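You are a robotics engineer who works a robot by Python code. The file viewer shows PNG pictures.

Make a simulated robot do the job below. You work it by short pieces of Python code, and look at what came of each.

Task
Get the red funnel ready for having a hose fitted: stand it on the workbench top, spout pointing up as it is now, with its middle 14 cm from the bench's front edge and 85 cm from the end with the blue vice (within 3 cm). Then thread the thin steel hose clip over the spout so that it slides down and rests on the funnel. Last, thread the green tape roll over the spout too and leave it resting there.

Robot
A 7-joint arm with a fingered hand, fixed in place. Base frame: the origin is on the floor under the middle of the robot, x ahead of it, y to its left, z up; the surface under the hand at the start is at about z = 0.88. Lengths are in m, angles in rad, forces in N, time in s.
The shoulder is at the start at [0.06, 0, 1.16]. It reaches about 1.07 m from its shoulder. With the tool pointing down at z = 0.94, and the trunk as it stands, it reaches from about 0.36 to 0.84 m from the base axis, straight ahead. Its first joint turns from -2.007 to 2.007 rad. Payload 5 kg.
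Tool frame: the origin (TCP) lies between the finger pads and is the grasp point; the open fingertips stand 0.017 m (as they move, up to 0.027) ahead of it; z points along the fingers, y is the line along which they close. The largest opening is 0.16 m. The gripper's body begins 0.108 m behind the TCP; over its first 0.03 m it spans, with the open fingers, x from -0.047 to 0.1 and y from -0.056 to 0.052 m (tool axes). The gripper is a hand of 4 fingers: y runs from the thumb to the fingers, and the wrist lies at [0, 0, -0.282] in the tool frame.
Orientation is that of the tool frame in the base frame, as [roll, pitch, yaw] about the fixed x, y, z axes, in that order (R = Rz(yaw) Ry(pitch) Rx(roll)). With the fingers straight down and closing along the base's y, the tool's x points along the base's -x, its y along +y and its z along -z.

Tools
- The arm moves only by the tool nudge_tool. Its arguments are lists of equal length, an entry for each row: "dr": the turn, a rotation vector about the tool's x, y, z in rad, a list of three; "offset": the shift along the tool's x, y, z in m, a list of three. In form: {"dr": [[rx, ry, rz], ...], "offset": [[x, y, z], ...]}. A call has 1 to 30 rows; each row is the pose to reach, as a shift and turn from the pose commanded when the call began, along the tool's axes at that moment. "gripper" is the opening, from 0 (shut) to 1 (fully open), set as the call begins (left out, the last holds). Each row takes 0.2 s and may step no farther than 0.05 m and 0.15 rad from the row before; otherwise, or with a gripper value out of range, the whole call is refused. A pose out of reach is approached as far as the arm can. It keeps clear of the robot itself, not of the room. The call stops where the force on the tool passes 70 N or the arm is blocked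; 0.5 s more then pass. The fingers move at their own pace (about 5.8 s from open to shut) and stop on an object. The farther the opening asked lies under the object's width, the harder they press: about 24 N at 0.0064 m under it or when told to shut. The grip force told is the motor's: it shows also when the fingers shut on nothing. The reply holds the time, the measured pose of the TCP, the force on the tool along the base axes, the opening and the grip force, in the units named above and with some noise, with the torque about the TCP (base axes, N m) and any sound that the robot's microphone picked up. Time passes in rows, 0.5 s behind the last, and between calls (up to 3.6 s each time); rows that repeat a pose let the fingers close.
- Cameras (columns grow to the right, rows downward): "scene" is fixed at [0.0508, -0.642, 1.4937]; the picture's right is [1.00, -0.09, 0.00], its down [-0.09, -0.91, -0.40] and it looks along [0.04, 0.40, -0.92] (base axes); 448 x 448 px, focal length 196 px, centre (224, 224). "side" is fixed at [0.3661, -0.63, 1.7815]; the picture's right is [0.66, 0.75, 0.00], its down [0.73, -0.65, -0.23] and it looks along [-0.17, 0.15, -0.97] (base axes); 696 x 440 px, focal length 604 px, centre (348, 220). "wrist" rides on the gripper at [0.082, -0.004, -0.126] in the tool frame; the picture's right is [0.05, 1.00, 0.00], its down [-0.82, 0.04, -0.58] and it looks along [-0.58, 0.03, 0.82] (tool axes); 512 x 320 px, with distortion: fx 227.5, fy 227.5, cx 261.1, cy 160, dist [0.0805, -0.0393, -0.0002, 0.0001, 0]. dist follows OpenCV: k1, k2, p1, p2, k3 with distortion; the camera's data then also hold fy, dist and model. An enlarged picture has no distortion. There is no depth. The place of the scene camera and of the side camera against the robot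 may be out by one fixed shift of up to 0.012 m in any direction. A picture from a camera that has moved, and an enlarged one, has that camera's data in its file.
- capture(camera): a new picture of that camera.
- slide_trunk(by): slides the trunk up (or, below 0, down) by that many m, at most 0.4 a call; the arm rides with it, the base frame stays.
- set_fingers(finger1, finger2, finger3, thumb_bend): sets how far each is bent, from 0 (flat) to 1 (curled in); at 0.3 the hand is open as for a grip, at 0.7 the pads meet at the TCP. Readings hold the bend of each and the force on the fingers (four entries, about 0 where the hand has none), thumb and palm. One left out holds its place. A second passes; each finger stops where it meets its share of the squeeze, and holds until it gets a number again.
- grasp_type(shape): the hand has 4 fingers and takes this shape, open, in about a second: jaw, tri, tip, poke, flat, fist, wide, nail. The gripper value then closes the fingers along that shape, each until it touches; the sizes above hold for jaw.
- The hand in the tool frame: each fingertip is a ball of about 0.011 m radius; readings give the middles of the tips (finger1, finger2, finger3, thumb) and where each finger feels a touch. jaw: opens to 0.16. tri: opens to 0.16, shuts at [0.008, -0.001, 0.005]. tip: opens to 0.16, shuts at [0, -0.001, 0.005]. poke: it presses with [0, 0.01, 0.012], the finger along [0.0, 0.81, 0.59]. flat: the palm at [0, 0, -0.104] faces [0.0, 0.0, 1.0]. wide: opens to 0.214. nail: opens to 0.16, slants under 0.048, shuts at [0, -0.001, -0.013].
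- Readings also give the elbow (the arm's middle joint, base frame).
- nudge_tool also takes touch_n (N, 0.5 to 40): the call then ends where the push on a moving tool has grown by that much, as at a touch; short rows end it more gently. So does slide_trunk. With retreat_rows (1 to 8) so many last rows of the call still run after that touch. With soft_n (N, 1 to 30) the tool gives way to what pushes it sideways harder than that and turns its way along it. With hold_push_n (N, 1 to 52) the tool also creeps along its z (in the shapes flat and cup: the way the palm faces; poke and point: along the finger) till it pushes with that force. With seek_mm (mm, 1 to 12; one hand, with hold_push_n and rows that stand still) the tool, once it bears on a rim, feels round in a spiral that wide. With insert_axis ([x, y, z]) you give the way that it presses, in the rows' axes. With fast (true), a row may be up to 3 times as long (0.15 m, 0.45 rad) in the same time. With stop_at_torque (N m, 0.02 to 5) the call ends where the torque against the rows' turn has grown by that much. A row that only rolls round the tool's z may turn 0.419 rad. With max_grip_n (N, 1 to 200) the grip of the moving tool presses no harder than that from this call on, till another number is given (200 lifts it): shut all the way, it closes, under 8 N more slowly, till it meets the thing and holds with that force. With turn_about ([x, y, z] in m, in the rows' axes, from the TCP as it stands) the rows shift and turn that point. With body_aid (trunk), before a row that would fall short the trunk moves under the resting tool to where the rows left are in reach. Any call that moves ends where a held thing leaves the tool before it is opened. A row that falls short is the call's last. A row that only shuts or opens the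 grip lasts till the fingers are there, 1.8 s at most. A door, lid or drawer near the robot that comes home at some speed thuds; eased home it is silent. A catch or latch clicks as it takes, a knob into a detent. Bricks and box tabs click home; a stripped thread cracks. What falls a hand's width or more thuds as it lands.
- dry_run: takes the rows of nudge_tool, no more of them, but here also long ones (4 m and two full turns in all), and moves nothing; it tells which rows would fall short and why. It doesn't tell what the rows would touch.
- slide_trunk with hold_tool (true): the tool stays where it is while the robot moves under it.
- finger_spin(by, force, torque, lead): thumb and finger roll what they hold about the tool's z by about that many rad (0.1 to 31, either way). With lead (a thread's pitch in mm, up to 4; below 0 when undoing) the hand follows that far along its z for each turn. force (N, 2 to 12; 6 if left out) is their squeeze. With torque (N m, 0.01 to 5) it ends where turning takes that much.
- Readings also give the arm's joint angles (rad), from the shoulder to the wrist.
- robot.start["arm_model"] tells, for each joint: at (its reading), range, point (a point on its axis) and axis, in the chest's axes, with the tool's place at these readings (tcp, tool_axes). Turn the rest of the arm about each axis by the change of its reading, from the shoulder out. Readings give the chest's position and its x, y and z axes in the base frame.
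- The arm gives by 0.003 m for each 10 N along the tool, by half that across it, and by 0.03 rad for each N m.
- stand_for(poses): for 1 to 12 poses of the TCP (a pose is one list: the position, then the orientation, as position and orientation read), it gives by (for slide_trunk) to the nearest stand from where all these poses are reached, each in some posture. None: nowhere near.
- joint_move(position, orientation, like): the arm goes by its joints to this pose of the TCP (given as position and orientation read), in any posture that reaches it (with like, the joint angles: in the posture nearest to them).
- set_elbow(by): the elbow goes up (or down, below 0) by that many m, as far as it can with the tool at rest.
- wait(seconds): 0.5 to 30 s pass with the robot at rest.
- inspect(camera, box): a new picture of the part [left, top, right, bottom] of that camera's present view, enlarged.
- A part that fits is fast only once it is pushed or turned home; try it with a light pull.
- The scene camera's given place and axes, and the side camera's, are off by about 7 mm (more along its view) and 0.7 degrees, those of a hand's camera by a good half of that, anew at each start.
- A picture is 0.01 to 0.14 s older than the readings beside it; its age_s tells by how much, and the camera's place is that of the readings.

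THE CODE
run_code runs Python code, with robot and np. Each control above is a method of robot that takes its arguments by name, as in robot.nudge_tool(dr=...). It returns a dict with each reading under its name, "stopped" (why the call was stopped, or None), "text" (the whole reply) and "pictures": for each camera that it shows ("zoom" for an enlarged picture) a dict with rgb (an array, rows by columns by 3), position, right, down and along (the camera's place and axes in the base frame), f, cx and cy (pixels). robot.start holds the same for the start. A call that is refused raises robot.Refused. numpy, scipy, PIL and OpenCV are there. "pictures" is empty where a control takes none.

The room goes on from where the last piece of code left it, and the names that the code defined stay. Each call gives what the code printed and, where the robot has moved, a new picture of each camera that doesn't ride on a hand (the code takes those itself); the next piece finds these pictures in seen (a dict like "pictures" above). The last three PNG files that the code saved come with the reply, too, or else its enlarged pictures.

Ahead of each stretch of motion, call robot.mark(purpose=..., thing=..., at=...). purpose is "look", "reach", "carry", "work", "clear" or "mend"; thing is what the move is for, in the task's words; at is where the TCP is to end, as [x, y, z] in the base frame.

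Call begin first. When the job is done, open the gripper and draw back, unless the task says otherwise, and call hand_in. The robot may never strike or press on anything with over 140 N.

Request:
begin()

```text
The code runs in /workdir/runs/start0.
t: 0.0
position: [0.1567, -0.5064, 1.1575]
orientation: [3.141, 0.0, 3.141]
contact_force: [0.0, -0.7, -0.1]
moment: [0.04, 0.03, -0.01]
gripper_width: 0.1599
grasp_force: 0.1
shape: jaw
bend: [0.3, 0.3, 0.3, 0.3]
finger forces: [0.0, 0.0, 0.0, 0.1, 0.1, 0.0]
fingertips: [[0.0299, 0.0898, 0.007], [-0.0001, 0.0898, 0.0072], [-0.0311, 0.0895, 0.0062], [0.0005, -0.0917, 0.0039]]
joint angles: [0.534, 0.414, -1.094, 1.655, -0.08, 1.557, 2.56]
elbow: [0.1879, -0.119, 1.5044]
trunk travel left (down, up): [-0.769, 0.221]
chest position: [-0.0007, -0.0002, 1.1596]
chest axes: [[1.0, -0.0002, 0.0], [0.0002, 1.0, 0.0001], [0.0, -0.0001, 1.0]]
at 0 s; pictures: scene, side
```

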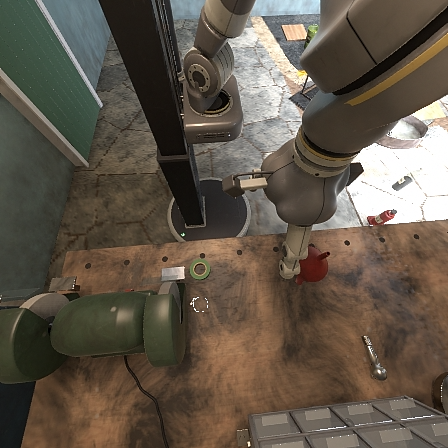

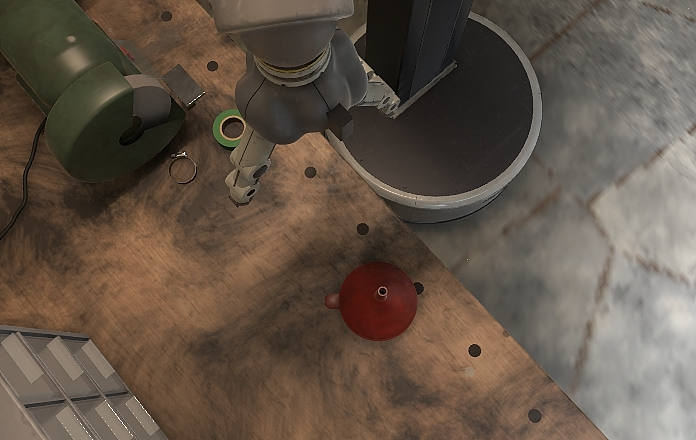

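```python
import numpy as np, cv2
from PIL import Image
s=robot.start
print(s.keys())
for k,v in s['pictures'].items():
    print(k,{a:(b if a!='rgb' else b.shape) for a,b in v.items()})
print(s['arm_model'])
w=robot.capture(camera='wrist')
print(w['text'])
for k,v in w['pictures'].items():
    print(k,{a:(b if a!='rgb' else b.shape) for a,b in v.items()})
def save(p,name,sc=2):
    im=Image.fromarray(p['rgb'].astype(np.uint8)); im=im.resize((int(im.width*sc),int(im.height*sc)),Image.LANCZOS); im.save(name)
save(w['pictures']['wrist'],'w.png')
save(s['pictures']['scene'],'sc.png',2.5)
save(s['pictures']['side'],'si.png',2)
```

```text
dict_keys(['stopped', 'text', 't', 'position', 'orientation', 'contact_force', 'moment', 'gripper_width', 'grasp_force', 'shape', 'bend', 'finger forces', 'fingertips', 'joint angles', 'elbow', 'trunk travel left (down, up)', 'chest position', 'chest axes', 'pictures', 'arm_model'])
scene {'position': array([ 0.0508, -0.642 ,  1.4937]), 'right': array([ 0.9956, -0.0936,  0.    ]), 'down': array([-0.0858, -0.912 , -0.401 ]), 'along': array([ 0.0376,  0.3993, -0.9161]), 'f': 195.5, 'cx': 224.0, 'cy': 224.0, 'age_s': 0.066, 'rgb': (448, 448, 3)}
wrist {'position': array([ 0.0776, -0.5086,  1.2831]), 'right': array([-0.0507,  0.9987,  0.    ]), 'down': array([0.8155, 0.0414, 0.5773]), 'along': array([ 0.5765,  0.0292, -0.8166]), 'f': 227.5, 'cx': 261.1, 'cy': 160.0, 'fy': 227.5, 'dist': array([ 0.0805, -0.0393, -0.0002,  0.0001,  0.    ]), 'model': 'radial', 'age_s': 0.039, 'rgb': (320, 512, 3)}
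side {'position': array([ 0.3661, -0.63  ,  1.7815]), 'right': array([0.6624, 0.7491, 0.    ]), 'down': array([ 0.7296, -0.6452, -0.2266]), 'along': array([-0.1698,  0.1501, -0.974 ]), 'f': 604.4, 'cx': 348.0, 'cy': 220.0, 'age_s': 0.117, 'rgb': (440, 696, 3)}
{'at': [0.53407, 0.41347, -1.09362, 1.65457, -0.07976, 1.55683, 2.56057], 'range': [[-1.95477, 1.95477], [-0.31416, 2.70526], [-2.56563, 2.56563], [0.03491, 2.56563], [-2.86234, 2.86234], [-2.86234, 2.86234], [-3.00197, 3.00197]], 'point': [[0.06, 0.0001, -0.0999], [0.06, 0.0001, 0.0001], [0.1001, -0.0236, 0.1064], [0.1902, -0.1177, 0.3471], [0.1886, -0.2495, 0.3498], [0.1568, -0.5056, 0.2801], [0.1568, -0.5056, 0.2101]], 'axis': [[0.0, -0.0001, -1.0], [0.509, 0.8608, -0.0001], [0.3458, -0.2044, 0.9158], [0.934, -0.0187, -0.3568], [-0.1187, -0.9581, -0.2605], [0.7235, -0.4757, -0.5002], [-0.0001, -0.0001, -1.0]], 'slides': [False, False, False, False, False, False, False], 'tcp': [0.1568, -0.5057, -0.0016], 'tool_axes': [[-1.0, 0.0004, 0.0001], [0.0004, 1.0, -0.0001], [-0.0001, -0.0001, -1.0]]}
taken
wrist {'position': array([ 0.0776, -0.5086,  1.2831]), 'right': array([-0.0507,  0.9987,  0.    ]), 'down': array([0.8155, 0.0414, 0.5773]), 'along': array([ 0.5765,  0.0292, -0.8166]), 'f': 227.5, 'cx': 261.1, 'cy': 160.0, 'fy': 227.5, 'dist': array([ 0.0805, -0.0393, -0.0002,  0.0001,  0.    ]), 'model': 'radial', 'age_s': 0.039, 'rgb': (320, 512, 3)}
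at 0 s; pictures: w.png, sc.png, si.png
```

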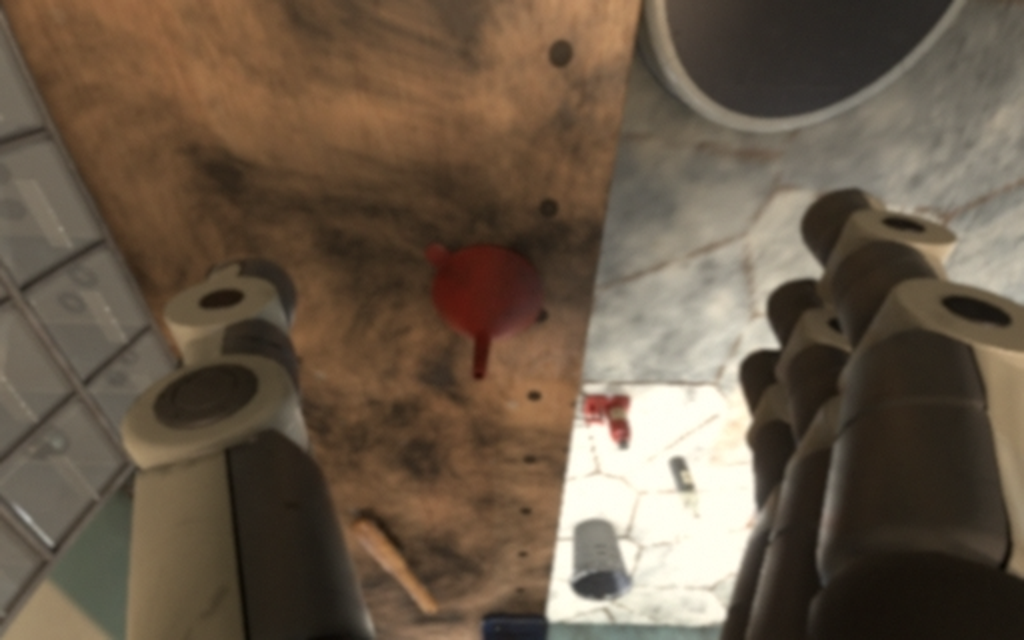

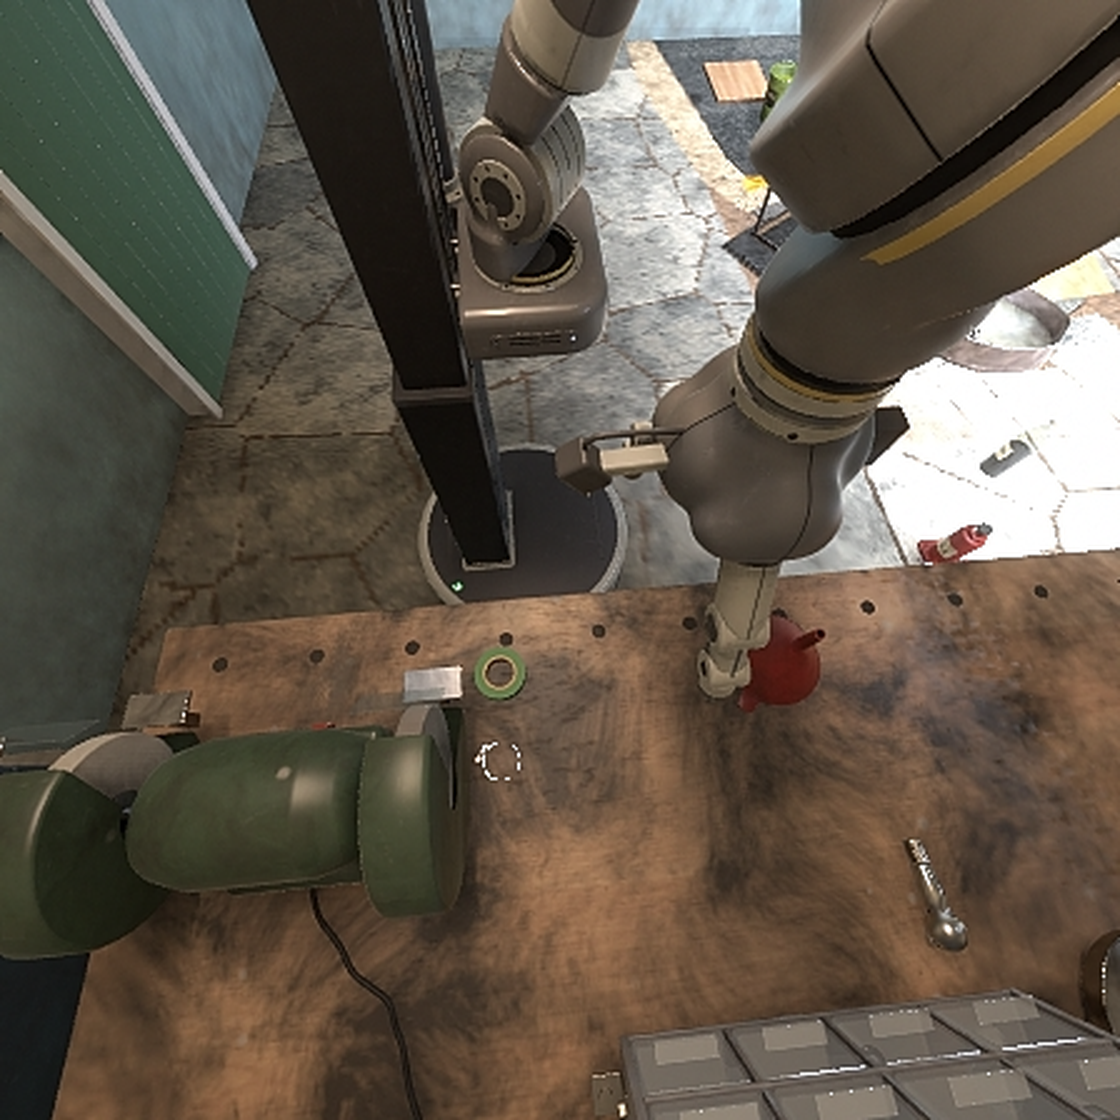

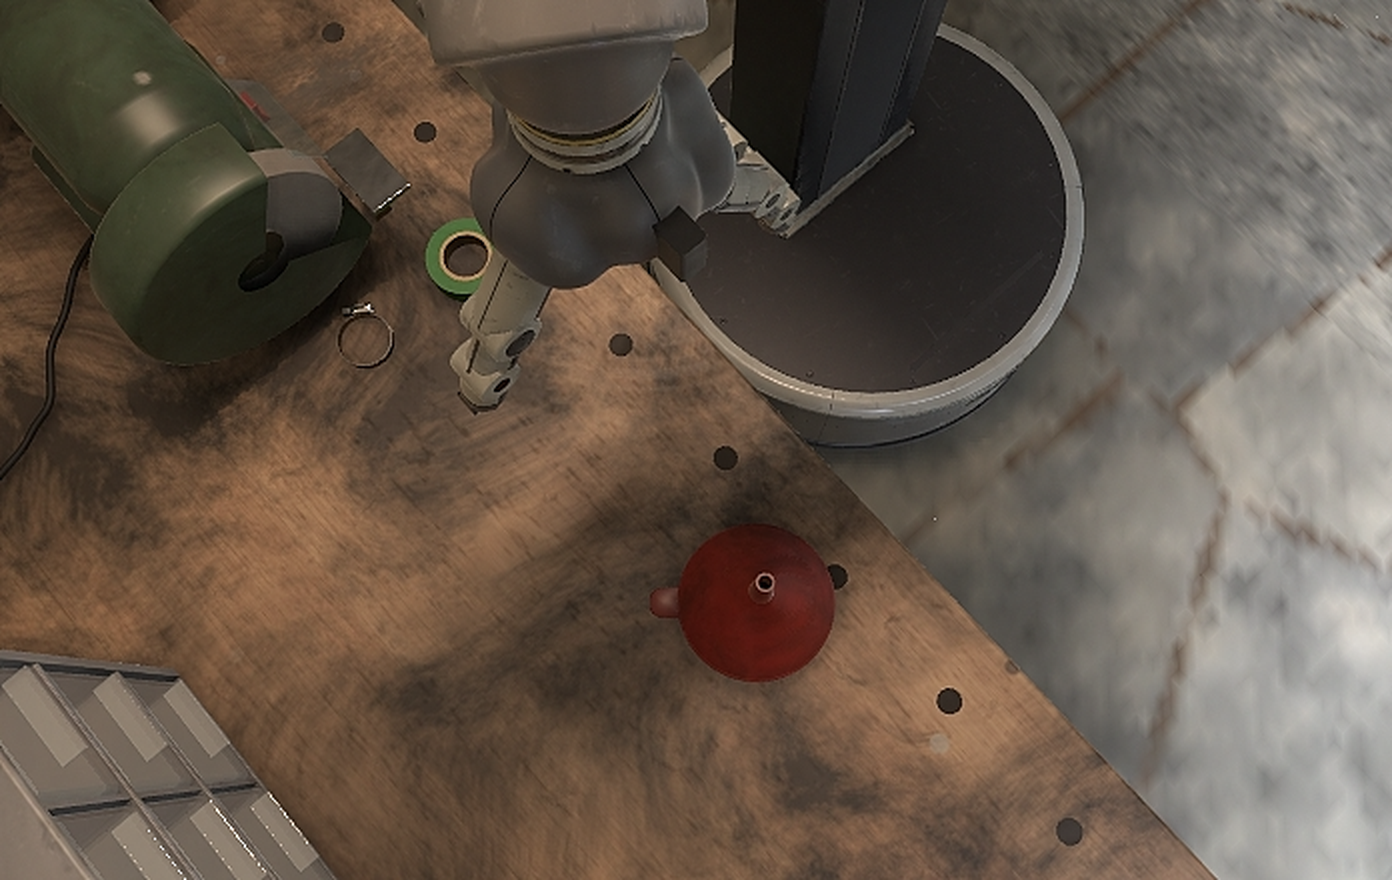

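```python
from scipy.spatial.transform import Rotation as Rot
def ray(p,u,v):
    fy=p.get('fy',p['f'])
    if 'dist' in p and p['dist'] is not None:
        K=np.array([[p['f'],0,p['cx']],[0,fy,p['cy']],[0,0,1.]])
        x,y=cv2.undistortPoints(np.array([[[u,v]]],float),K,np.array(p['dist'],float))[0,0]
    else:
        x=(u-p['cx'])/p['f']; y=(v-p['cy'])/fy
    d=np.array(p['along'])+x*np.array(p['right'])+y*np.array(p['down'])
    return np.array(p['position'],float),d/np.linalg.norm(d)
def onz(p,u,v,z=0.88):
    o,d=ray(p,u,v); return o+d*(z-o[2])/d[2]
def proj(p,X):
    X=np.atleast_2d(X)-np.array(p['position'])
    x=X@np.array(p['right']); y=X@np.array(p['down']); z=X@np.array(p['along'])
    x=x/z;y=y/z
    if 'dist' in p and p['dist'] is not None:
        k1,k2,p1,p2,k3=p['dist']; r2=x*x+y*y; c=1+k1*r2+k2*r2**2+k3*r2**3
        x,y=x*c+2*p1*x*y+p2*(r2+2*x*x), y*c+p1*(r2+2*y*y)+2*p2*x*y
    return np.c_[p['cx']+p['f']*x,p['cy']+p.get('fy',p['f'])*y]
def tri(rays):
    A=np.zeros((3,3));b=np.zeros(3)
    for o,d in rays:
        M=np.eye(3)-np.outer(d,d);A+=M;b+=M@o
    X=np.linalg.solve(A,b)
    return X,[np.linalg.norm(np.cross(X-o,d)) for o,d in rays]
np.set_printoptions(precision=4,suppress=True)
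def zoom(cam,box,name=None):
    r=robot.inspect(camera=cam,box=box); p=r['pictures']['zoom']
    if name: Image.fromarray(p['rgb'].astype(np.uint8)).save(name)
    print(name,{a:(b if a!='rgb' else b.shape) for a,b in p.items() if a in('f','cx','cy','rgb','along')})
    return p
P0=s['pictures']
zf=zoom('side',[315,245,435,365],'zf.png')
zc=zoom('side',[150,90,270,210],'zc.png')
zs=zoom('scene',[160,245,240,325],'zs.png')
```

```text
zf.png {'along': array([-0.1698,  0.1501, -0.974 ]), 'f': 2216.3, 'cx': 249.0, 'cy': -91.7, 'rgb': (440, 696, 3)}
zc.png {'along': array([-0.1698,  0.1501, -0.974 ]), 'f': 2216.3, 'cx': 854.0, 'cy': 476.7, 'rgb': (440, 696, 3)}
zs.png {'along': array([ 0.0376,  0.3993, -0.9161]), 'f': 1094.9, 'cx': 358.4, 'cy': -117.6, 'rgb': (448, 448, 3)}
at 0 s; pictures: zf.png, zc.png, zs.png
```

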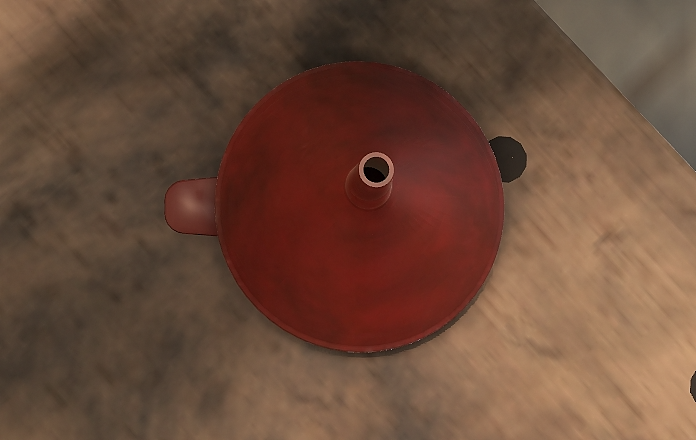

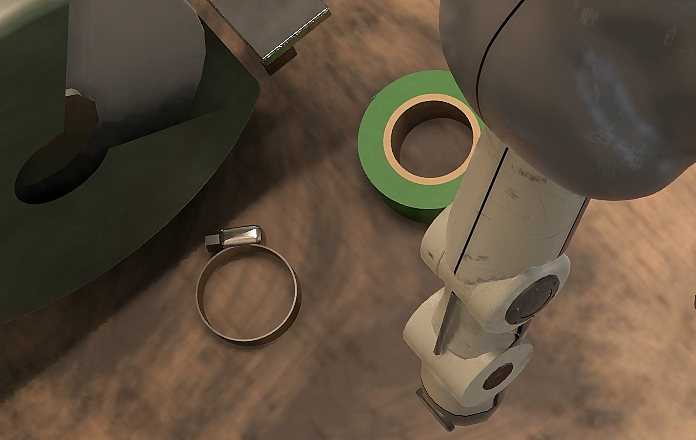

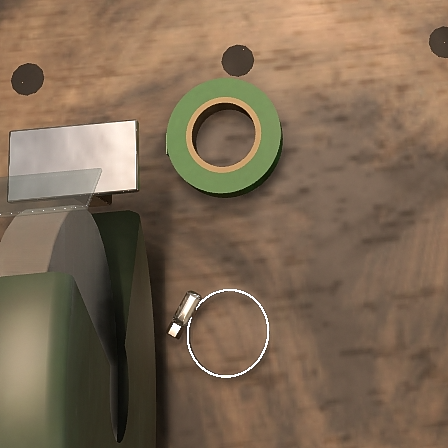

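```python
zw1=zoom('wrist',[200,240,328,320],'zw1.png')
zw2=zoom('wrist',[180,110,308,200],'zw2.png')
zs2=zoom('scene',[275,225,355,305],'zs2.png')
```

```text
zw1.png {'along': array([ 0.5765,  0.0292, -0.8166]), 'f': 922.9, 'cx': 244.4, 'cy': -315.5, 'rgb': (320, 512, 3)}
zw2.png {'along': array([ 0.5765,  0.0292, -0.8166]), 'f': 811.8, 'cx': 316.0, 'cy': 177.5, 'rgb': (320, 512, 3)}
zs2.png {'along': array([ 0.0376,  0.3993, -0.9161]), 'f': 1094.9, 'cx': -285.6, 'cy': -5.6, 'rgb': (448, 448, 3)}
at 0 s; pictures: zw1.png, zw2.png, zs2.png
```

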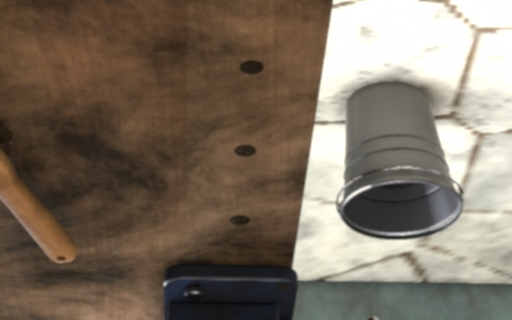

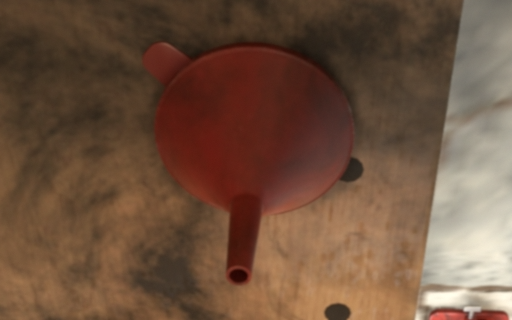

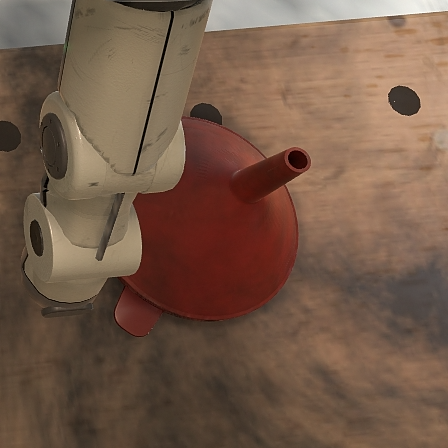

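```python
sc,si,wr=P0['scene'],P0['side'],w['pictures']['wrist']
print('scene holes')
for u,v in [(220,664),(317,656),(412,647),(506,639),(599,631),(689,623),(868,607),(955,599),(1041,592)]:
    print(onz(sc,u/2.5,v/2.5))
print('side holes')
for u,v in [(333,32),(425,132),(621,345),(725,458),(836,577),(949,701),(1069,831)]:
    print(onz(si,u/2,v/2))
print('wrist holes')
for u,v in [(560,53),(548,208),(541,316),(534,395),(529,459),(525,511),(522,554),(519,590)]:
    print(onz(wr,u/2,v/2))
for u,v in [(251,67),(245,150),(240,220),(296,270),(168,268),(332,0),(300,210)]:
    print('zw1',onz(zw1,u,v))
print('edge scene',[onz(sc,u/2.5,v/2.5) for u,v in [(167,629),(440,605),(700,585),(900,567),(1119,549),(90,955),(52,1119)]])
print('edge side',[onz(si,u/2,v/2) for u,v in [(392,0),(645,268),(800,437),(1216,879)]])
print('edge wrist',[onz(wr,u/2,v/2) for u,v in [(641,0),(600,250),(582,385),(547,610)]])
print('spout',tri([ray(zf,376,169),ray(zs2,297,160),ray(zw2,238,274)]))
print('spoutbase',tri([ray(zf,369,185),ray(zs2,247,186),ray(zw2,246,205)]))
print('tape',tri([ray(zc,432,139),ray(zs,223,135)]))
print('clip',tri([ray(zc,247,293),ray(zs,228,333)]))
```

```text
scene holes
[-0.3618 -0.4763  0.88  ]
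[-0.2418 -0.4775  0.88  ]
[-0.1227 -0.4771  0.88  ]
[-0.0032 -0.4779  0.88  ]
[ 0.1167 -0.4786  0.88  ]
[ 0.2343 -0.479   0.88  ]
[ 0.473  -0.4796  0.88  ]
[ 0.5915 -0.4796  0.88  ]
[ 0.7097 -0.4808  0.88  ]
side holes
[-0.2516 -0.4864  0.88  ]
[-0.13   -0.4858  0.88  ]
[ 0.1132 -0.4845  0.88  ]
[ 0.2342 -0.4838  0.88  ]
[ 0.3567 -0.4823  0.88  ]
[ 0.4775 -0.4823  0.88  ]
[ 0.599  -0.4815  0.88  ]
wrist holes
[ 0.1143 -0.4782  0.88  ]
[ 0.2349 -0.4769  0.88  ]
[ 0.3559 -0.4742  0.88  ]
[ 0.4738 -0.4741  0.88  ]
[ 0.5949 -0.473   0.88  ]
[ 0.7161 -0.472   0.88  ]
[ 0.8369 -0.4705  0.88  ]
[ 0.9568 -0.4698  0.88  ]
zw1 [ 0.7158 -0.4712  0.88  ]
zw1 [ 0.8354 -0.4697  0.88  ]
zw1 [ 0.9563 -0.468   0.88  ]
zw1 [ 1.0542 -0.409   0.88  ]
zw1 [ 1.0561 -0.533   0.88  ]
zw1 [ 0.6312 -0.4187  0.88  ]
zw1 [ 0.935  -0.4153  0.88  ]
edge scene [array([-0.4382, -0.4238,  0.88  ]), array([-0.0875, -0.4241,  0.88  ]), array([ 0.2594, -0.4285,  0.88  ]), array([ 0.5361, -0.4282,  0.88  ]), array([ 0.848 , -0.4304,  0.88  ]), array([-0.4387, -0.7646,  0.88  ]), array([-0.4382, -0.886 ,  0.88  ])]
edge side [array([-0.2426, -0.4312,  0.88  ]), array([ 0.0774, -0.4287,  0.88  ]), array([ 0.2599, -0.4298,  0.88  ]), array([ 0.6905, -0.4269,  0.88  ])]
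edge wrist [array([ 0.0802, -0.4241,  0.88  ]), array([ 0.2749, -0.4227,  0.88  ]), array([ 0.4542, -0.4175,  0.88  ]), array([ 1.0297, -0.4135,  0.88  ])]
spout (array([ 0.3308, -0.5353,  1.0019]), [np.float64(0.003467406644911267), np.float64(0.0007344207718794337), np.float64(0.0037719164633785236)])
spoutbase (array([ 0.3311, -0.535 ,  0.9493]), [np.float64(0.0035553870404426723), np.float64(0.0005054087460334547), np.float64(0.003414739073068451)])
tape (array([-0.0085, -0.5304,  0.9191]), [np.float64(0.0026119604705085774), np.float64(0.002611960470508842)])
clip (array([-0.012 , -0.6272,  0.9055]), [np.float64(0.00430602968296501), np.float64(0.0043060296829649574)])
at 0 s; pictures: none, as the robot has not moved
```

```python
zg1=zoom('side',[20,30,260,200],'zg1.png')
zg2=zoom('scene',[115,255,235,375],'zg2.png')
save(zg1,'zg1.png',2);save(zg2,'zg2.png',2)
zh=zoom('scene',[210,120,380,290]); save(zh,'zh.png',2)
```

```text
zg1.png {'along': array([-0.1698,  0.1501, -0.974 ]), 'f': 1564.4, 'cx': 886.4, 'cy': 491.8, 'rgb': (440, 696, 3)}
zg2.png {'along': array([ 0.0376,  0.3993, -0.9161]), 'f': 729.9, 'cx': 406.9, 'cy': -115.7, 'rgb': (448, 448, 3)}
None {'along': array([ 0.0376,  0.3993, -0.9161]), 'f': 515.2, 'cx': 36.9, 'cy': 274.1, 'rgb': (448, 448, 3)}
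at 0 s; pictures: zg1.png, zg2.png, zh.png
```

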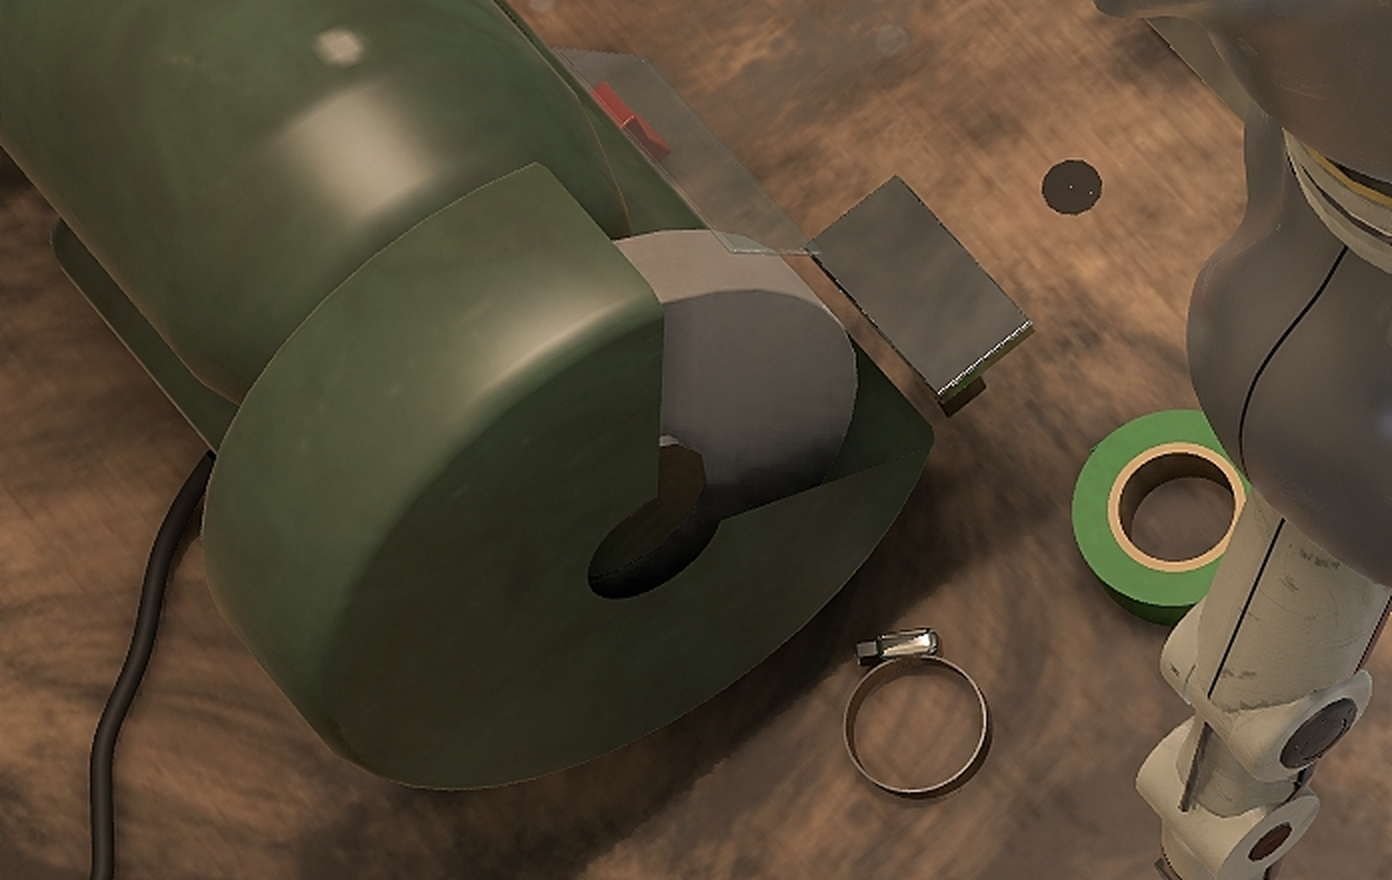

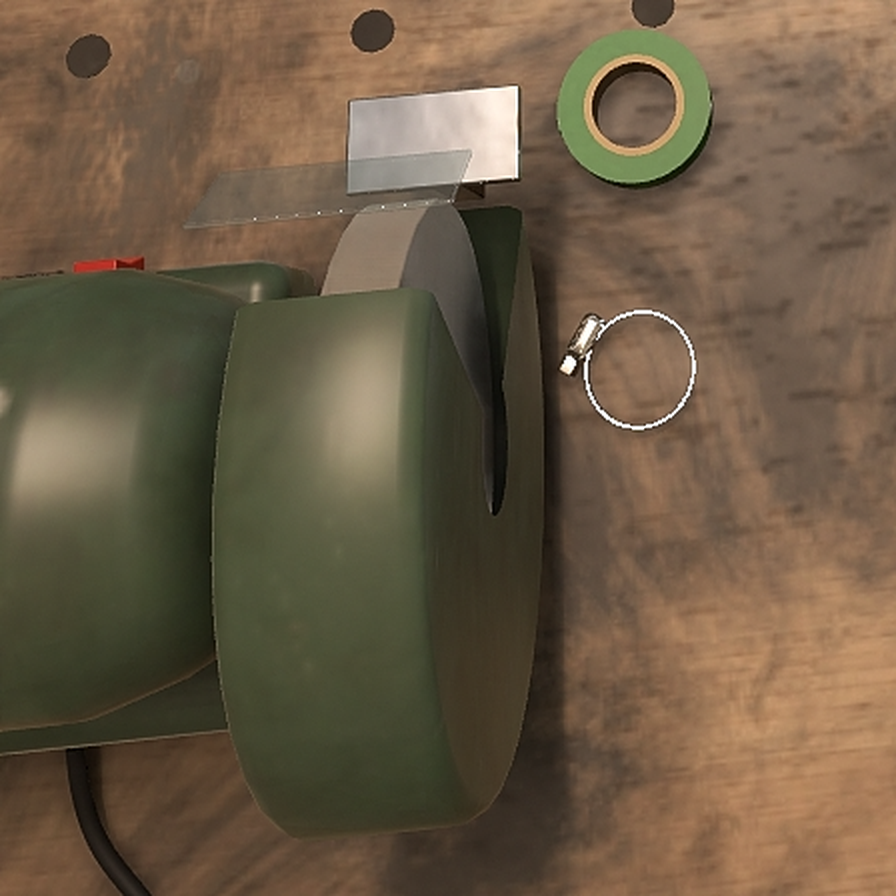

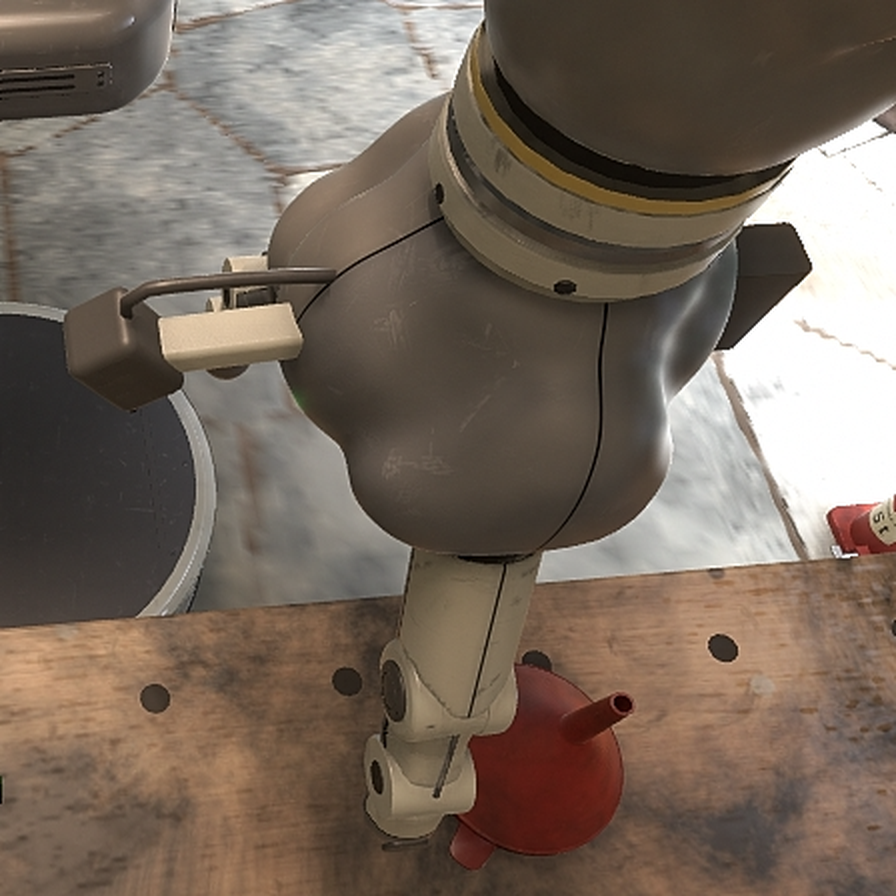

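```python
from scipy.optimize import least_squares
import os
def qzoom(cam,u,v,hw):
    W,H={'scene':(448,448),'side':(696,440),'wrist':(512,320)}[cam]
    hx=hw*W/H
    l=int(np.clip(u-hx,0,W-2*hx));t=int(np.clip(v-hw,0,H-2*hw))
    return robot.inspect(camera=cam,box=[l,t,int(l+2*hx),int(t+2*hw)])['pictures']['zoom']
def hole_px(p,uv,rad):
    g=p['rgb'].astype(float)[:,:,0]
    g=cv2.GaussianBlur(g,(0,0),1.0)
    H,W=g.shape
    yy,xx=np.mgrid[:H,:W]
    c=np.array(uv,float)
    # darkest blob near guess
    gb=cv2.GaussianBlur(g,(0,0),max(rad*0.4,1))/cv2.GaussianBlur(g,(0,0),rad*1.5)
    m=np.hypot(xx-c[0],yy-c[1])<rad*2.0
    i=np.argmin(np.where(m,gb,9)); c=np.array([xx.flat[i],yy.flat[i]],float)
    from scipy.ndimage import map_coordinates
    for it in range(3):
        pts=[]
        for a in np.linspace(0,2*np.pi,48,endpoint=False):
            r=np.arange(rad*0.2,rad*1.6,0.25); d=np.array([np.cos(a),np.sin(a)])
            v=map_coordinates(g,[c[1]+r*d[1],c[0]+r*d[0]],order=1,mode='nearest')
            k=np.argmax(np.gradient(np.log(v+5))); pts.append(c+r[k]*d)
        e=cv2.fitEllipse(np.array(pts,np.float32)); c=np.array(e[0])
    return c,e[1]
OBS=[]
def hole_guess(i): return np.array([0.115+0.12*i,-0.479,0.88])
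def collect_holes(cam,p,idx,corr=lambda p:p,guess=hole_guess):
    for i in idx:
        X=guess(i); u,v=proj(corr(p),X)[0]
        z=qzoom(cam,u,v,37 if cam!='wrist' else 27)
        uv=proj(corr(z),X)[0]
        rad=np.linalg.norm(proj(z,X+[0,0.01,0])[0]-proj(z,X)[0])
        rad=max(rad,np.linalg.norm(proj(z,X+[0.01,0,0])[0]-proj(z,X)[0]))
        c,ax=hole_px(z,uv,rad)
        print(cam,i,c.round(1),uv.round(1),np.round(ax,1),round(2*rad,1),onz(corr(z),*c))
        OBS.append((cam,z,c[0],c[1],('h',i)))
collect_holes('scene',sc,[-4,-3,-2,-1,0,1,3,4,5])
collect_holes('side',si,[-3,-2,0,1,3,4])
collect_holes('wrist',wr,[0,1,3,4,5,6,7])
```

```text
scene -4 [236.7 223.3] [228.9 227.3] [30.7 40.4] 39.7 [-0.3613 -0.4773  0.88  ]
scene -3 [234.6 226.9] [228.3 229.8] [31.6 38.7] 39.1 [-0.2419 -0.4777  0.88  ]
scene -2 [229.2 224.4] [224.3 226.7] [32. 36.] 38.6 [-0.1224 -0.478   0.88  ]
scene -1 [232.4 228.6] [229.1 229.8] [32.8 34.4] 38.0 [-0.0032 -0.4785  0.88  ]
scene 0 [226.3 226.9] [224.7 227.3] [32.9 34. ] 37.5 [ 0.1159 -0.4788  0.88  ]
scene 1 [229.  225.5] [229. 225.] [31.5 35. ] 36.9 [ 0.235  -0.4792  0.88  ]
scene 3 [224.6 229.5] [228.5 227.3] [27.8 36.5] 37.0 [ 0.4725 -0.4799  0.88  ]
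scene 4 [224.1 229. ] [229.7 225.9] [27.1 37.8] 37.5 [ 0.5912 -0.4804  0.88  ]
scene 5 [257.  228.7] [264.3 224.8] [25.5 38.5] 38.1 [ 0.7099 -0.4807  0.88  ]
side -3 [319.   97.2] [353.9  95.2] [59.9 67.2] 70.8 [-0.2509 -0.4867  0.88  ]
side -2 [318.5 226.7] [349.  223.3] [62.  67.9] 72.2 [-0.1297 -0.4859  0.88  ]
side 0 [329.6 227.8] [350.4 220.5] [68.  71.1] 75.1 [ 0.1129 -0.4844  0.88  ]
side 1 [337.3 232.3] [352.2 222. ] [71.1 72.6] 77.3 [ 0.2344 -0.4837  0.88  ]
side 3 [349.  241.2] [350.5 223.9] [74.7 78.7] 84.6 [ 0.4777 -0.4822  0.88  ]
side 4 [355.5 295.9] [349.  273.9] [76.9 83.6] 88.6 [ 0.5995 -0.4814  0.88  ]
wrist 0 [262.9 156.2] [258.3 157.6] [71.1 82.7] 88.8 [ 0.1146 -0.4779  0.88  ]
wrist 1 [269. 164.] [261.  164.1] [56.  59.2] 64.5 [ 0.2348 -0.4766  0.88  ]
wrist 3 [274.2 166.2] [261.5 165.2] [30.3 42.7] 48.4 [ 0.4752 -0.4738  0.88  ]
wrist 4 [272.2 165.1] [257.8 163.9] [24.8 38.6] 43.3 [ 0.5954 -0.4723  0.88  ]
wrist 5 [278.8 164.2] [263.  162.8] [19.4 34.9] 39.1 [ 0.7158 -0.4709  0.88  ]
wrist 6 [275.5 166.7] [258.7 165.1] [15.8 31.3] 35.8 [ 0.8361 -0.4696  0.88  ]
wrist 7 [279.2 172.9] [261.6 171.2] [13.3 28.6] 32.9 [ 0.9564 -0.4683  0.88  ]
at 0 s; pictures: 031_zoom.png, 032_zoom.png, 033_zoom.png
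```

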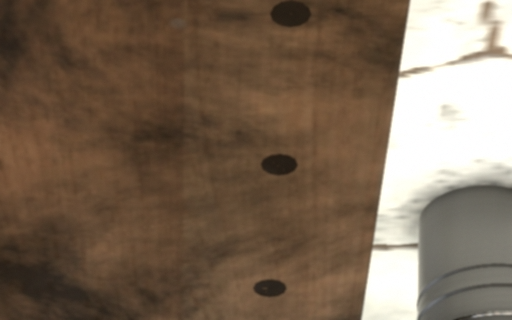

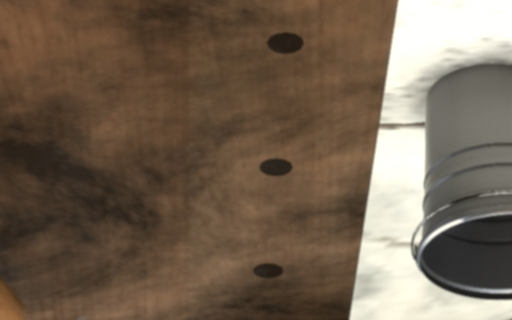

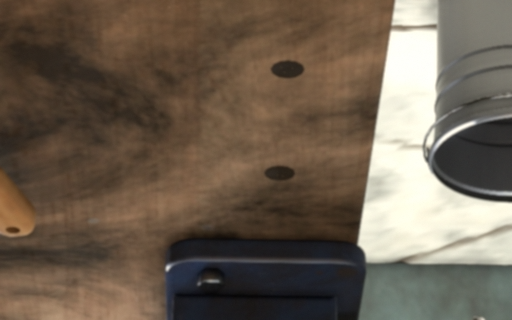

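```python
def add(cam,p,u,v,name): OBS.append((cam,p,u,v,name))
add('side',zf,376,169,'spout0');add('scene',zs2,297,160,'spout0');add('wrist',zw2,238.3,274,'spout0')
add('side',zg1,1178/2-.25,507/2-.25,'tape0');add('scene',zs,223.3,135,'tape0')
add('side',zg1,915/2-.25,725/2-.25,'clip0');add('scene',zs,228,333,'clip0')
for n,a,b in [('rest1',(1031,321),(519,85)),('rest2',(896,176),(349,100)),('rest3',(938,395),(520,180)),('rest4',(807,245),(348,195)),('guardtop',(663,312),(434,294)),('guardlow',(932,440),(522,212)),('shield1',(813,254),(472,151)),('shield2',(733,252),(452,201))]:
    add('side',zg1,a[0]/2-.25,a[1]/2-.25,n);add('scene',zg2,b[0]/2-.25,b[1]/2-.25,n)
CAL={c:np.zeros(6) for c in('scene','side','wrist')}
def cor(p,cam,c=None):
    c=CAL[cam] if c is None else c
    R=np.c_[p['right'],p['down'],p['along']]
    R2=R@Rot.from_rotvec(c[3:]).as_matrix()
    q=dict(p);q['position']=np.array(p['position'])+R@c[:3];q['right'],q['down'],q['along']=R2.T
    return q
PRI={}  # name -> (xyz, sigma xyz)
ZT=[0.88,0.004]
def bundle(verbose=True):
    names=sorted({o[4] for o in OBS if not isinstance(o[4],tuple)})
    x0=[np.zeros(18),[0.115,-0.479,0.88,0.12,0.0]]
    for n in names:
        rs=[ray(o[1],o[2],o[3]) for o in OBS if o[4]==n]
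        x0.append(tri(rs)[0] if len(rs)>1 else PRI[n][0])
    x0=np.concatenate(x0)
    def un(x):
        return {c:x[6*i:6*i+6] for i,c in enumerate(('scene','side','wrist'))},x[18:23],{n:x[23+3*i:26+3*i] for i,n in enumerate(names)}
    def res(x,show=False):
        C,h,Pt=un(x);r=[]
        for cam,p,u,v,n in OBS:
            X=h[:3]+n[1]*h[3]*np.array([np.cos(h[4]),np.sin(h[4]),0]) if isinstance(n,tuple) else Pt[n]
            q=cor(p,cam,C[cam]);d=(X-q['position'])@q['along']
            e=(proj(q,X)[0]-[u,v])/p['f']*d
            if show and np.abs(e).max()>0.0008: print(cam,n,(e*1000).round(1))
            r+=list(e/(0.0004 if cam!='wrist' else 0.0006))
        for c in C:
            r+=list(C[c][:3]/(0.008 if c!='wrist' else 0.003))+list(C[c][3:]/(0.009 if c!='wrist' else 0.005))
        r.append((h[2]-ZT[0])/ZT[1])
        for n in PRI:
            if n in Pt: r+=list((Pt[n]-PRI[n][0])/PRI[n][1])
        return np.array(r)
    sol=least_squares(res,x0,loss='soft_l1',f_scale=2.0,x_scale=0.001)
    C,h,Pt=un(sol.x);CAL.update(C)
    if verbose:
        res(sol.x,True);print(C);print('holes',h)
        for n in Pt: print(n,Pt[n])
    return h,Pt
h,Pt=bundle()
```

```text
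{'scene': array([-0.0021, -0.0022, -0.0067, -0.0022, -0.0014, -0.0103]), 'side': array([ 0.0046,  0.0014,  0.0092,  0.005 ,  0.0008, -0.0023]), 'wrist': array([-0.0005,  0.0003, -0.0006,  0.0005, -0.0021,  0.0033])}
holes [ 0.1146 -0.4782  0.8792  0.1206  0.0075]
clip0 [-0.0158 -0.6248  0.8878]
guardlow [-0.0492 -0.5704  0.9559]
guardtop [-0.0486 -0.6072  1.0894]
rest1 [-0.0453 -0.5305  0.9825]
rest2 [-0.1052 -0.5309  0.9809]
rest3 [-0.0452 -0.563   0.9817]
rest4 [-0.1043 -0.5629  0.9813]
shield1 [-0.0395 -0.5707  1.0856]
shield2 [-0.0406 -0.5862  1.1049]
spout0 [ 0.331  -0.5331  1.0041]
tape0 [-0.0138 -0.5245  0.8972]
at 0 s; pictures: none, as the robot has not moved
```

```python
from scipy.spatial.transform import Slerp
from scipy.interpolate import splprep, splev
LAST=dict(s)
R0=Rot.from_matrix(np.diag([-1.,1,-1]))
def Rt(lean,yaw=0):  # lean>0: wrist toward +x (fingers point to -x); degrees
    return Rot.from_euler('z',yaw,degrees=True)*Rot.from_euler('y',lean,degrees=True)*R0
CMD=[np.array([0.1567,-0.506,1.1578]),R0]
def pose(r=None):
    r=r or LAST
    return np.array(r['position'],float),Rot.from_euler('xyz',r['orientation'])
def rows_for(poses):
    p0,Rr=CMD
    return dict(dr=[(Rr.inv()*R).as_rotvec().tolist() for p,R in poses],offset=[Rr.inv().apply(np.array(p)-p0).tolist() for p,R in poses])
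def bez(C,t):
    C=[np.array(c,float) for c in C]
    while len(C)>1: C=[a*(1-t)+b*t for a,b in zip(C[:-1],C[1:])]
    return C[0]
def path(ctrl,R1,step=0.03,rstep=0.09,rspan=(0,1),nmin=3):
    p0,Rr=CMD
    ts=np.linspace(0,1,400);Q=np.array([bez([p0]+list(ctrl),t) for t in ts])
    L=np.r_[0,np.cumsum(np.linalg.norm(np.diff(Q,axis=0),axis=1))]
    ang=(Rr.inv()*R1).magnitude()/(rspan[1]-rspan[0])
    n=int(min(30,max(nmin,np.ceil(1.3*L[-1]/step),np.ceil(1.4*ang/rstep))))
    tt=(np.arange(n)+0.5)/n; v=np.minimum(1,np.minimum(tt,1-tt)/0.25); sfr=np.cumsum(v)/v.sum()
    sl=Slerp([0,1],Rot.concatenate([Rr,R1]))
    out=[]
    for f in sfr:
        p=np.array([np.interp(f*L[-1],L,Q[:,k]) for k in range(3)])
        out.append((p,sl(float(np.clip((f-rspan[0])/(rspan[1]-rspan[0]),0,1)))))
    return out
def show(r):
    print({k:r.get(k) for k in('stopped','t','position','orientation','contact_force','moment','gripper_width','grasp_force','finger forces','fingertips','joint angles','elbow')})
def go(poses,**kw):
    global LAST
    r=robot.nudge_tool(**rows_for(poses),**kw);LAST=r
    if r['stopped']: CMD[0],CMD[1]=pose(r)
    else: CMD[0],CMD[1]=np.array(poses[-1][0]),poses[-1][1]
    print(r['text']); p,R=pose(r); print('err',p-CMD[0],(CMD[1].inv()*R).as_rotvec())
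    return r
RF=Rt(-10)
print(RF.apply([0,0,1]))
gF=np.array([0.331,-0.5331,0.981])-RF.apply([0,0,0.007])
pre=gF-RF.apply([0,0,0.085])
ps=path([pre-RF.apply([0,0,0.06]),pre],RF,step=0.022)
print(len(ps),robot.dry_run(**rows_for(ps))['text'])
# reach checks for later
for X in ([-0.01,-0.625,0.90],[-0.008,-0.525,0.90],[0.5,-0.565,0.95],[0.5,-0.565,1.05]):
    print(X,robot.dry_run(**rows_for([(np.array(X),Rt(35,-15))]))['text'])
```

```text
[ 0.1736  0.     -0.9848]
12 every row is in reach
fingertips at the last pose, as now bent (base frame): [[0.287, -0.443, 1.06], [0.316, -0.443, 1.065], [0.346, -0.443, 1.07], [0.316, -0.625, 1.068]]
[-0.01, -0.625, 0.9] every row is in reach
fingertips at the last pose, as now bent (base frame): [[-0.014, -0.53, 0.912], [0.009, -0.537, 0.894], [0.033, -0.543, 0.877], [-0.036, -0.713, 0.897]]
[-0.008, -0.525, 0.9] every row is in reach
fingertips at the last pose, as now bent (base frame): [[-0.012, -0.43, 0.912], [0.012, -0.437, 0.894], [0.035, -0.443, 0.877], [-0.034, -0.613, 0.897]]
[0.5, -0.565, 0.95] would fall short: row 1 (row 1: the arm is stretched; short by 0.067 m and 0.105 rad; no clear posture reaches the last pose from here; it does with the tool turned by [-0.384, -0.279, 0.209] rad about the base axes; with body_aid the robot looks for a place from which the rows are in reach)
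fingertips at the last pose, as now bent (base frame): [[0.496, -0.471, 0.962], [0.52, -0.477, 0.944], [0.543, -0.483, 0.927], [0.474, -0.653, 0.947]]
[0.5, -0.565, 1.05] would fall short: row 1 (row 1: joint 6 at its end (1 is at the shoulder); short by 0.073 m and 0.14 rad; no clear posture reaches the last pose from here; it does with the tool turned by [-0.384, -0.279, 0.209] rad about the base axes; with body_aid the robot looks for a place from which the rows are in reach)
fingertips at the last pose, as now bent (base frame): [[0.496, -0.471, 1.062], [0.52, -0.477, 1.044], [0.543, -0.483, 1.027], [0.474, -0.653, 1.047]]
at 0 s; pictures: scene, side
```

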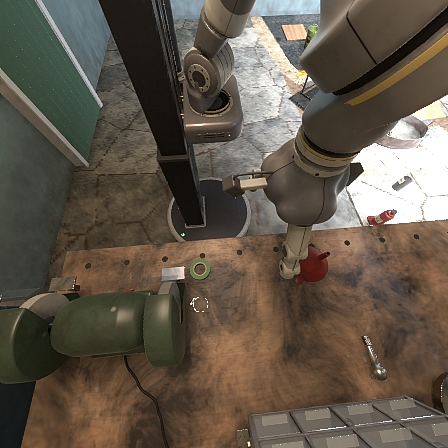

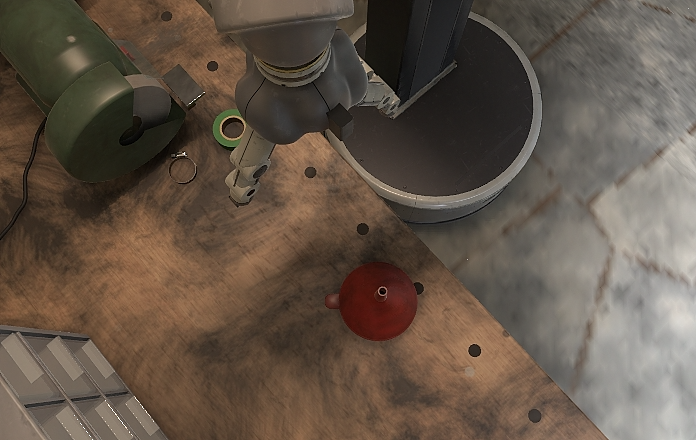

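```python
robot.mark(purpose='reach',thing='red funnel',at=gF.tolist())
r=robot.grasp_type(shape='tip'); print(r['text'])
r=go(ps,gripper=0.4)
w1=robot.capture(camera='wrist')['pictures']['wrist']; save(w1,'w1.png',2.5)
```

```text
t: 0.9
position: [0.1569, -0.5064, 1.1575]
orientation: [3.141, 0.0, 3.141]
contact_force: [-0.2, -0.8, 0.3]
moment: [0.0, -0.03, 0.0]
gripper_width: 0.1599
grasp_force: 0.0
shape: tip
bend: [0.02, 0.3, 0.02, 0.25]
finger forces: [0.1, 0.0, 0.0, 0.1, 0.0, 0.1]
fingertips: [[0.03, 0.1237, -0.0143], [-0.0001, 0.0898, 0.0072], [-0.0303, 0.1236, -0.0135], [-0.0001, -0.0929, 0.0039]]
joint angles: [0.534, 0.414, -1.094, 1.655, -0.08, 1.557, 2.56]
elbow: [0.1879, -0.119, 1.5044]
trunk travel left (down, up): [-0.769, 0.221]
chest position: [-0.0007, -0.0002, 1.1596]
chest axes: [[1.0, 0.0001, 0.0], [-0.0001, 1.0, 0.0001], [0.0, -0.0001, 1.0]]
t: 3.6
position: [0.3157, -0.5324, 1.0716]
orientation: [3.139, 0.174, 3.137]
contact_force: [1.4, -1.3, -0.4]
moment: [0.01, 0.03, -0.04]
gripper_width: 0.0637
grasp_force: 0.0
shape: tip
bend: [0.03, 0.54, 0.03, 0.54]
finger forces: [0.1, 0.1, 0.1, 0.0, 0.1, 0.1]
fingertips: [[0.0298, 0.1229, -0.0117], [0.0002, 0.0423, 0.0061], [-0.0312, 0.1221, -0.0121], [0.0, -0.0449, 0.0045]]
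joint angles: [0.541, 0.627, -0.942, 1.592, 0.307, 1.436, 2.648]
elbow: [0.2545, -0.1541, 1.461]
joints allow a turn about the tool's z of: [1.571, -6.283]
trunk travel left (down, up): [-0.769, 0.221]
chest position: [-0.0006, -0.0002, 1.1596]
chest axes: [[1.0, 0.0, -0.0001], [0.0, 1.0, 0.0001], [0.0001, -0.0001, 1.0]]
err [ 0.0007  0.0007 -0.    ] [-0.0018  0.0005  0.0045]
at 4 s; pictures: scene, side, w1.png
```

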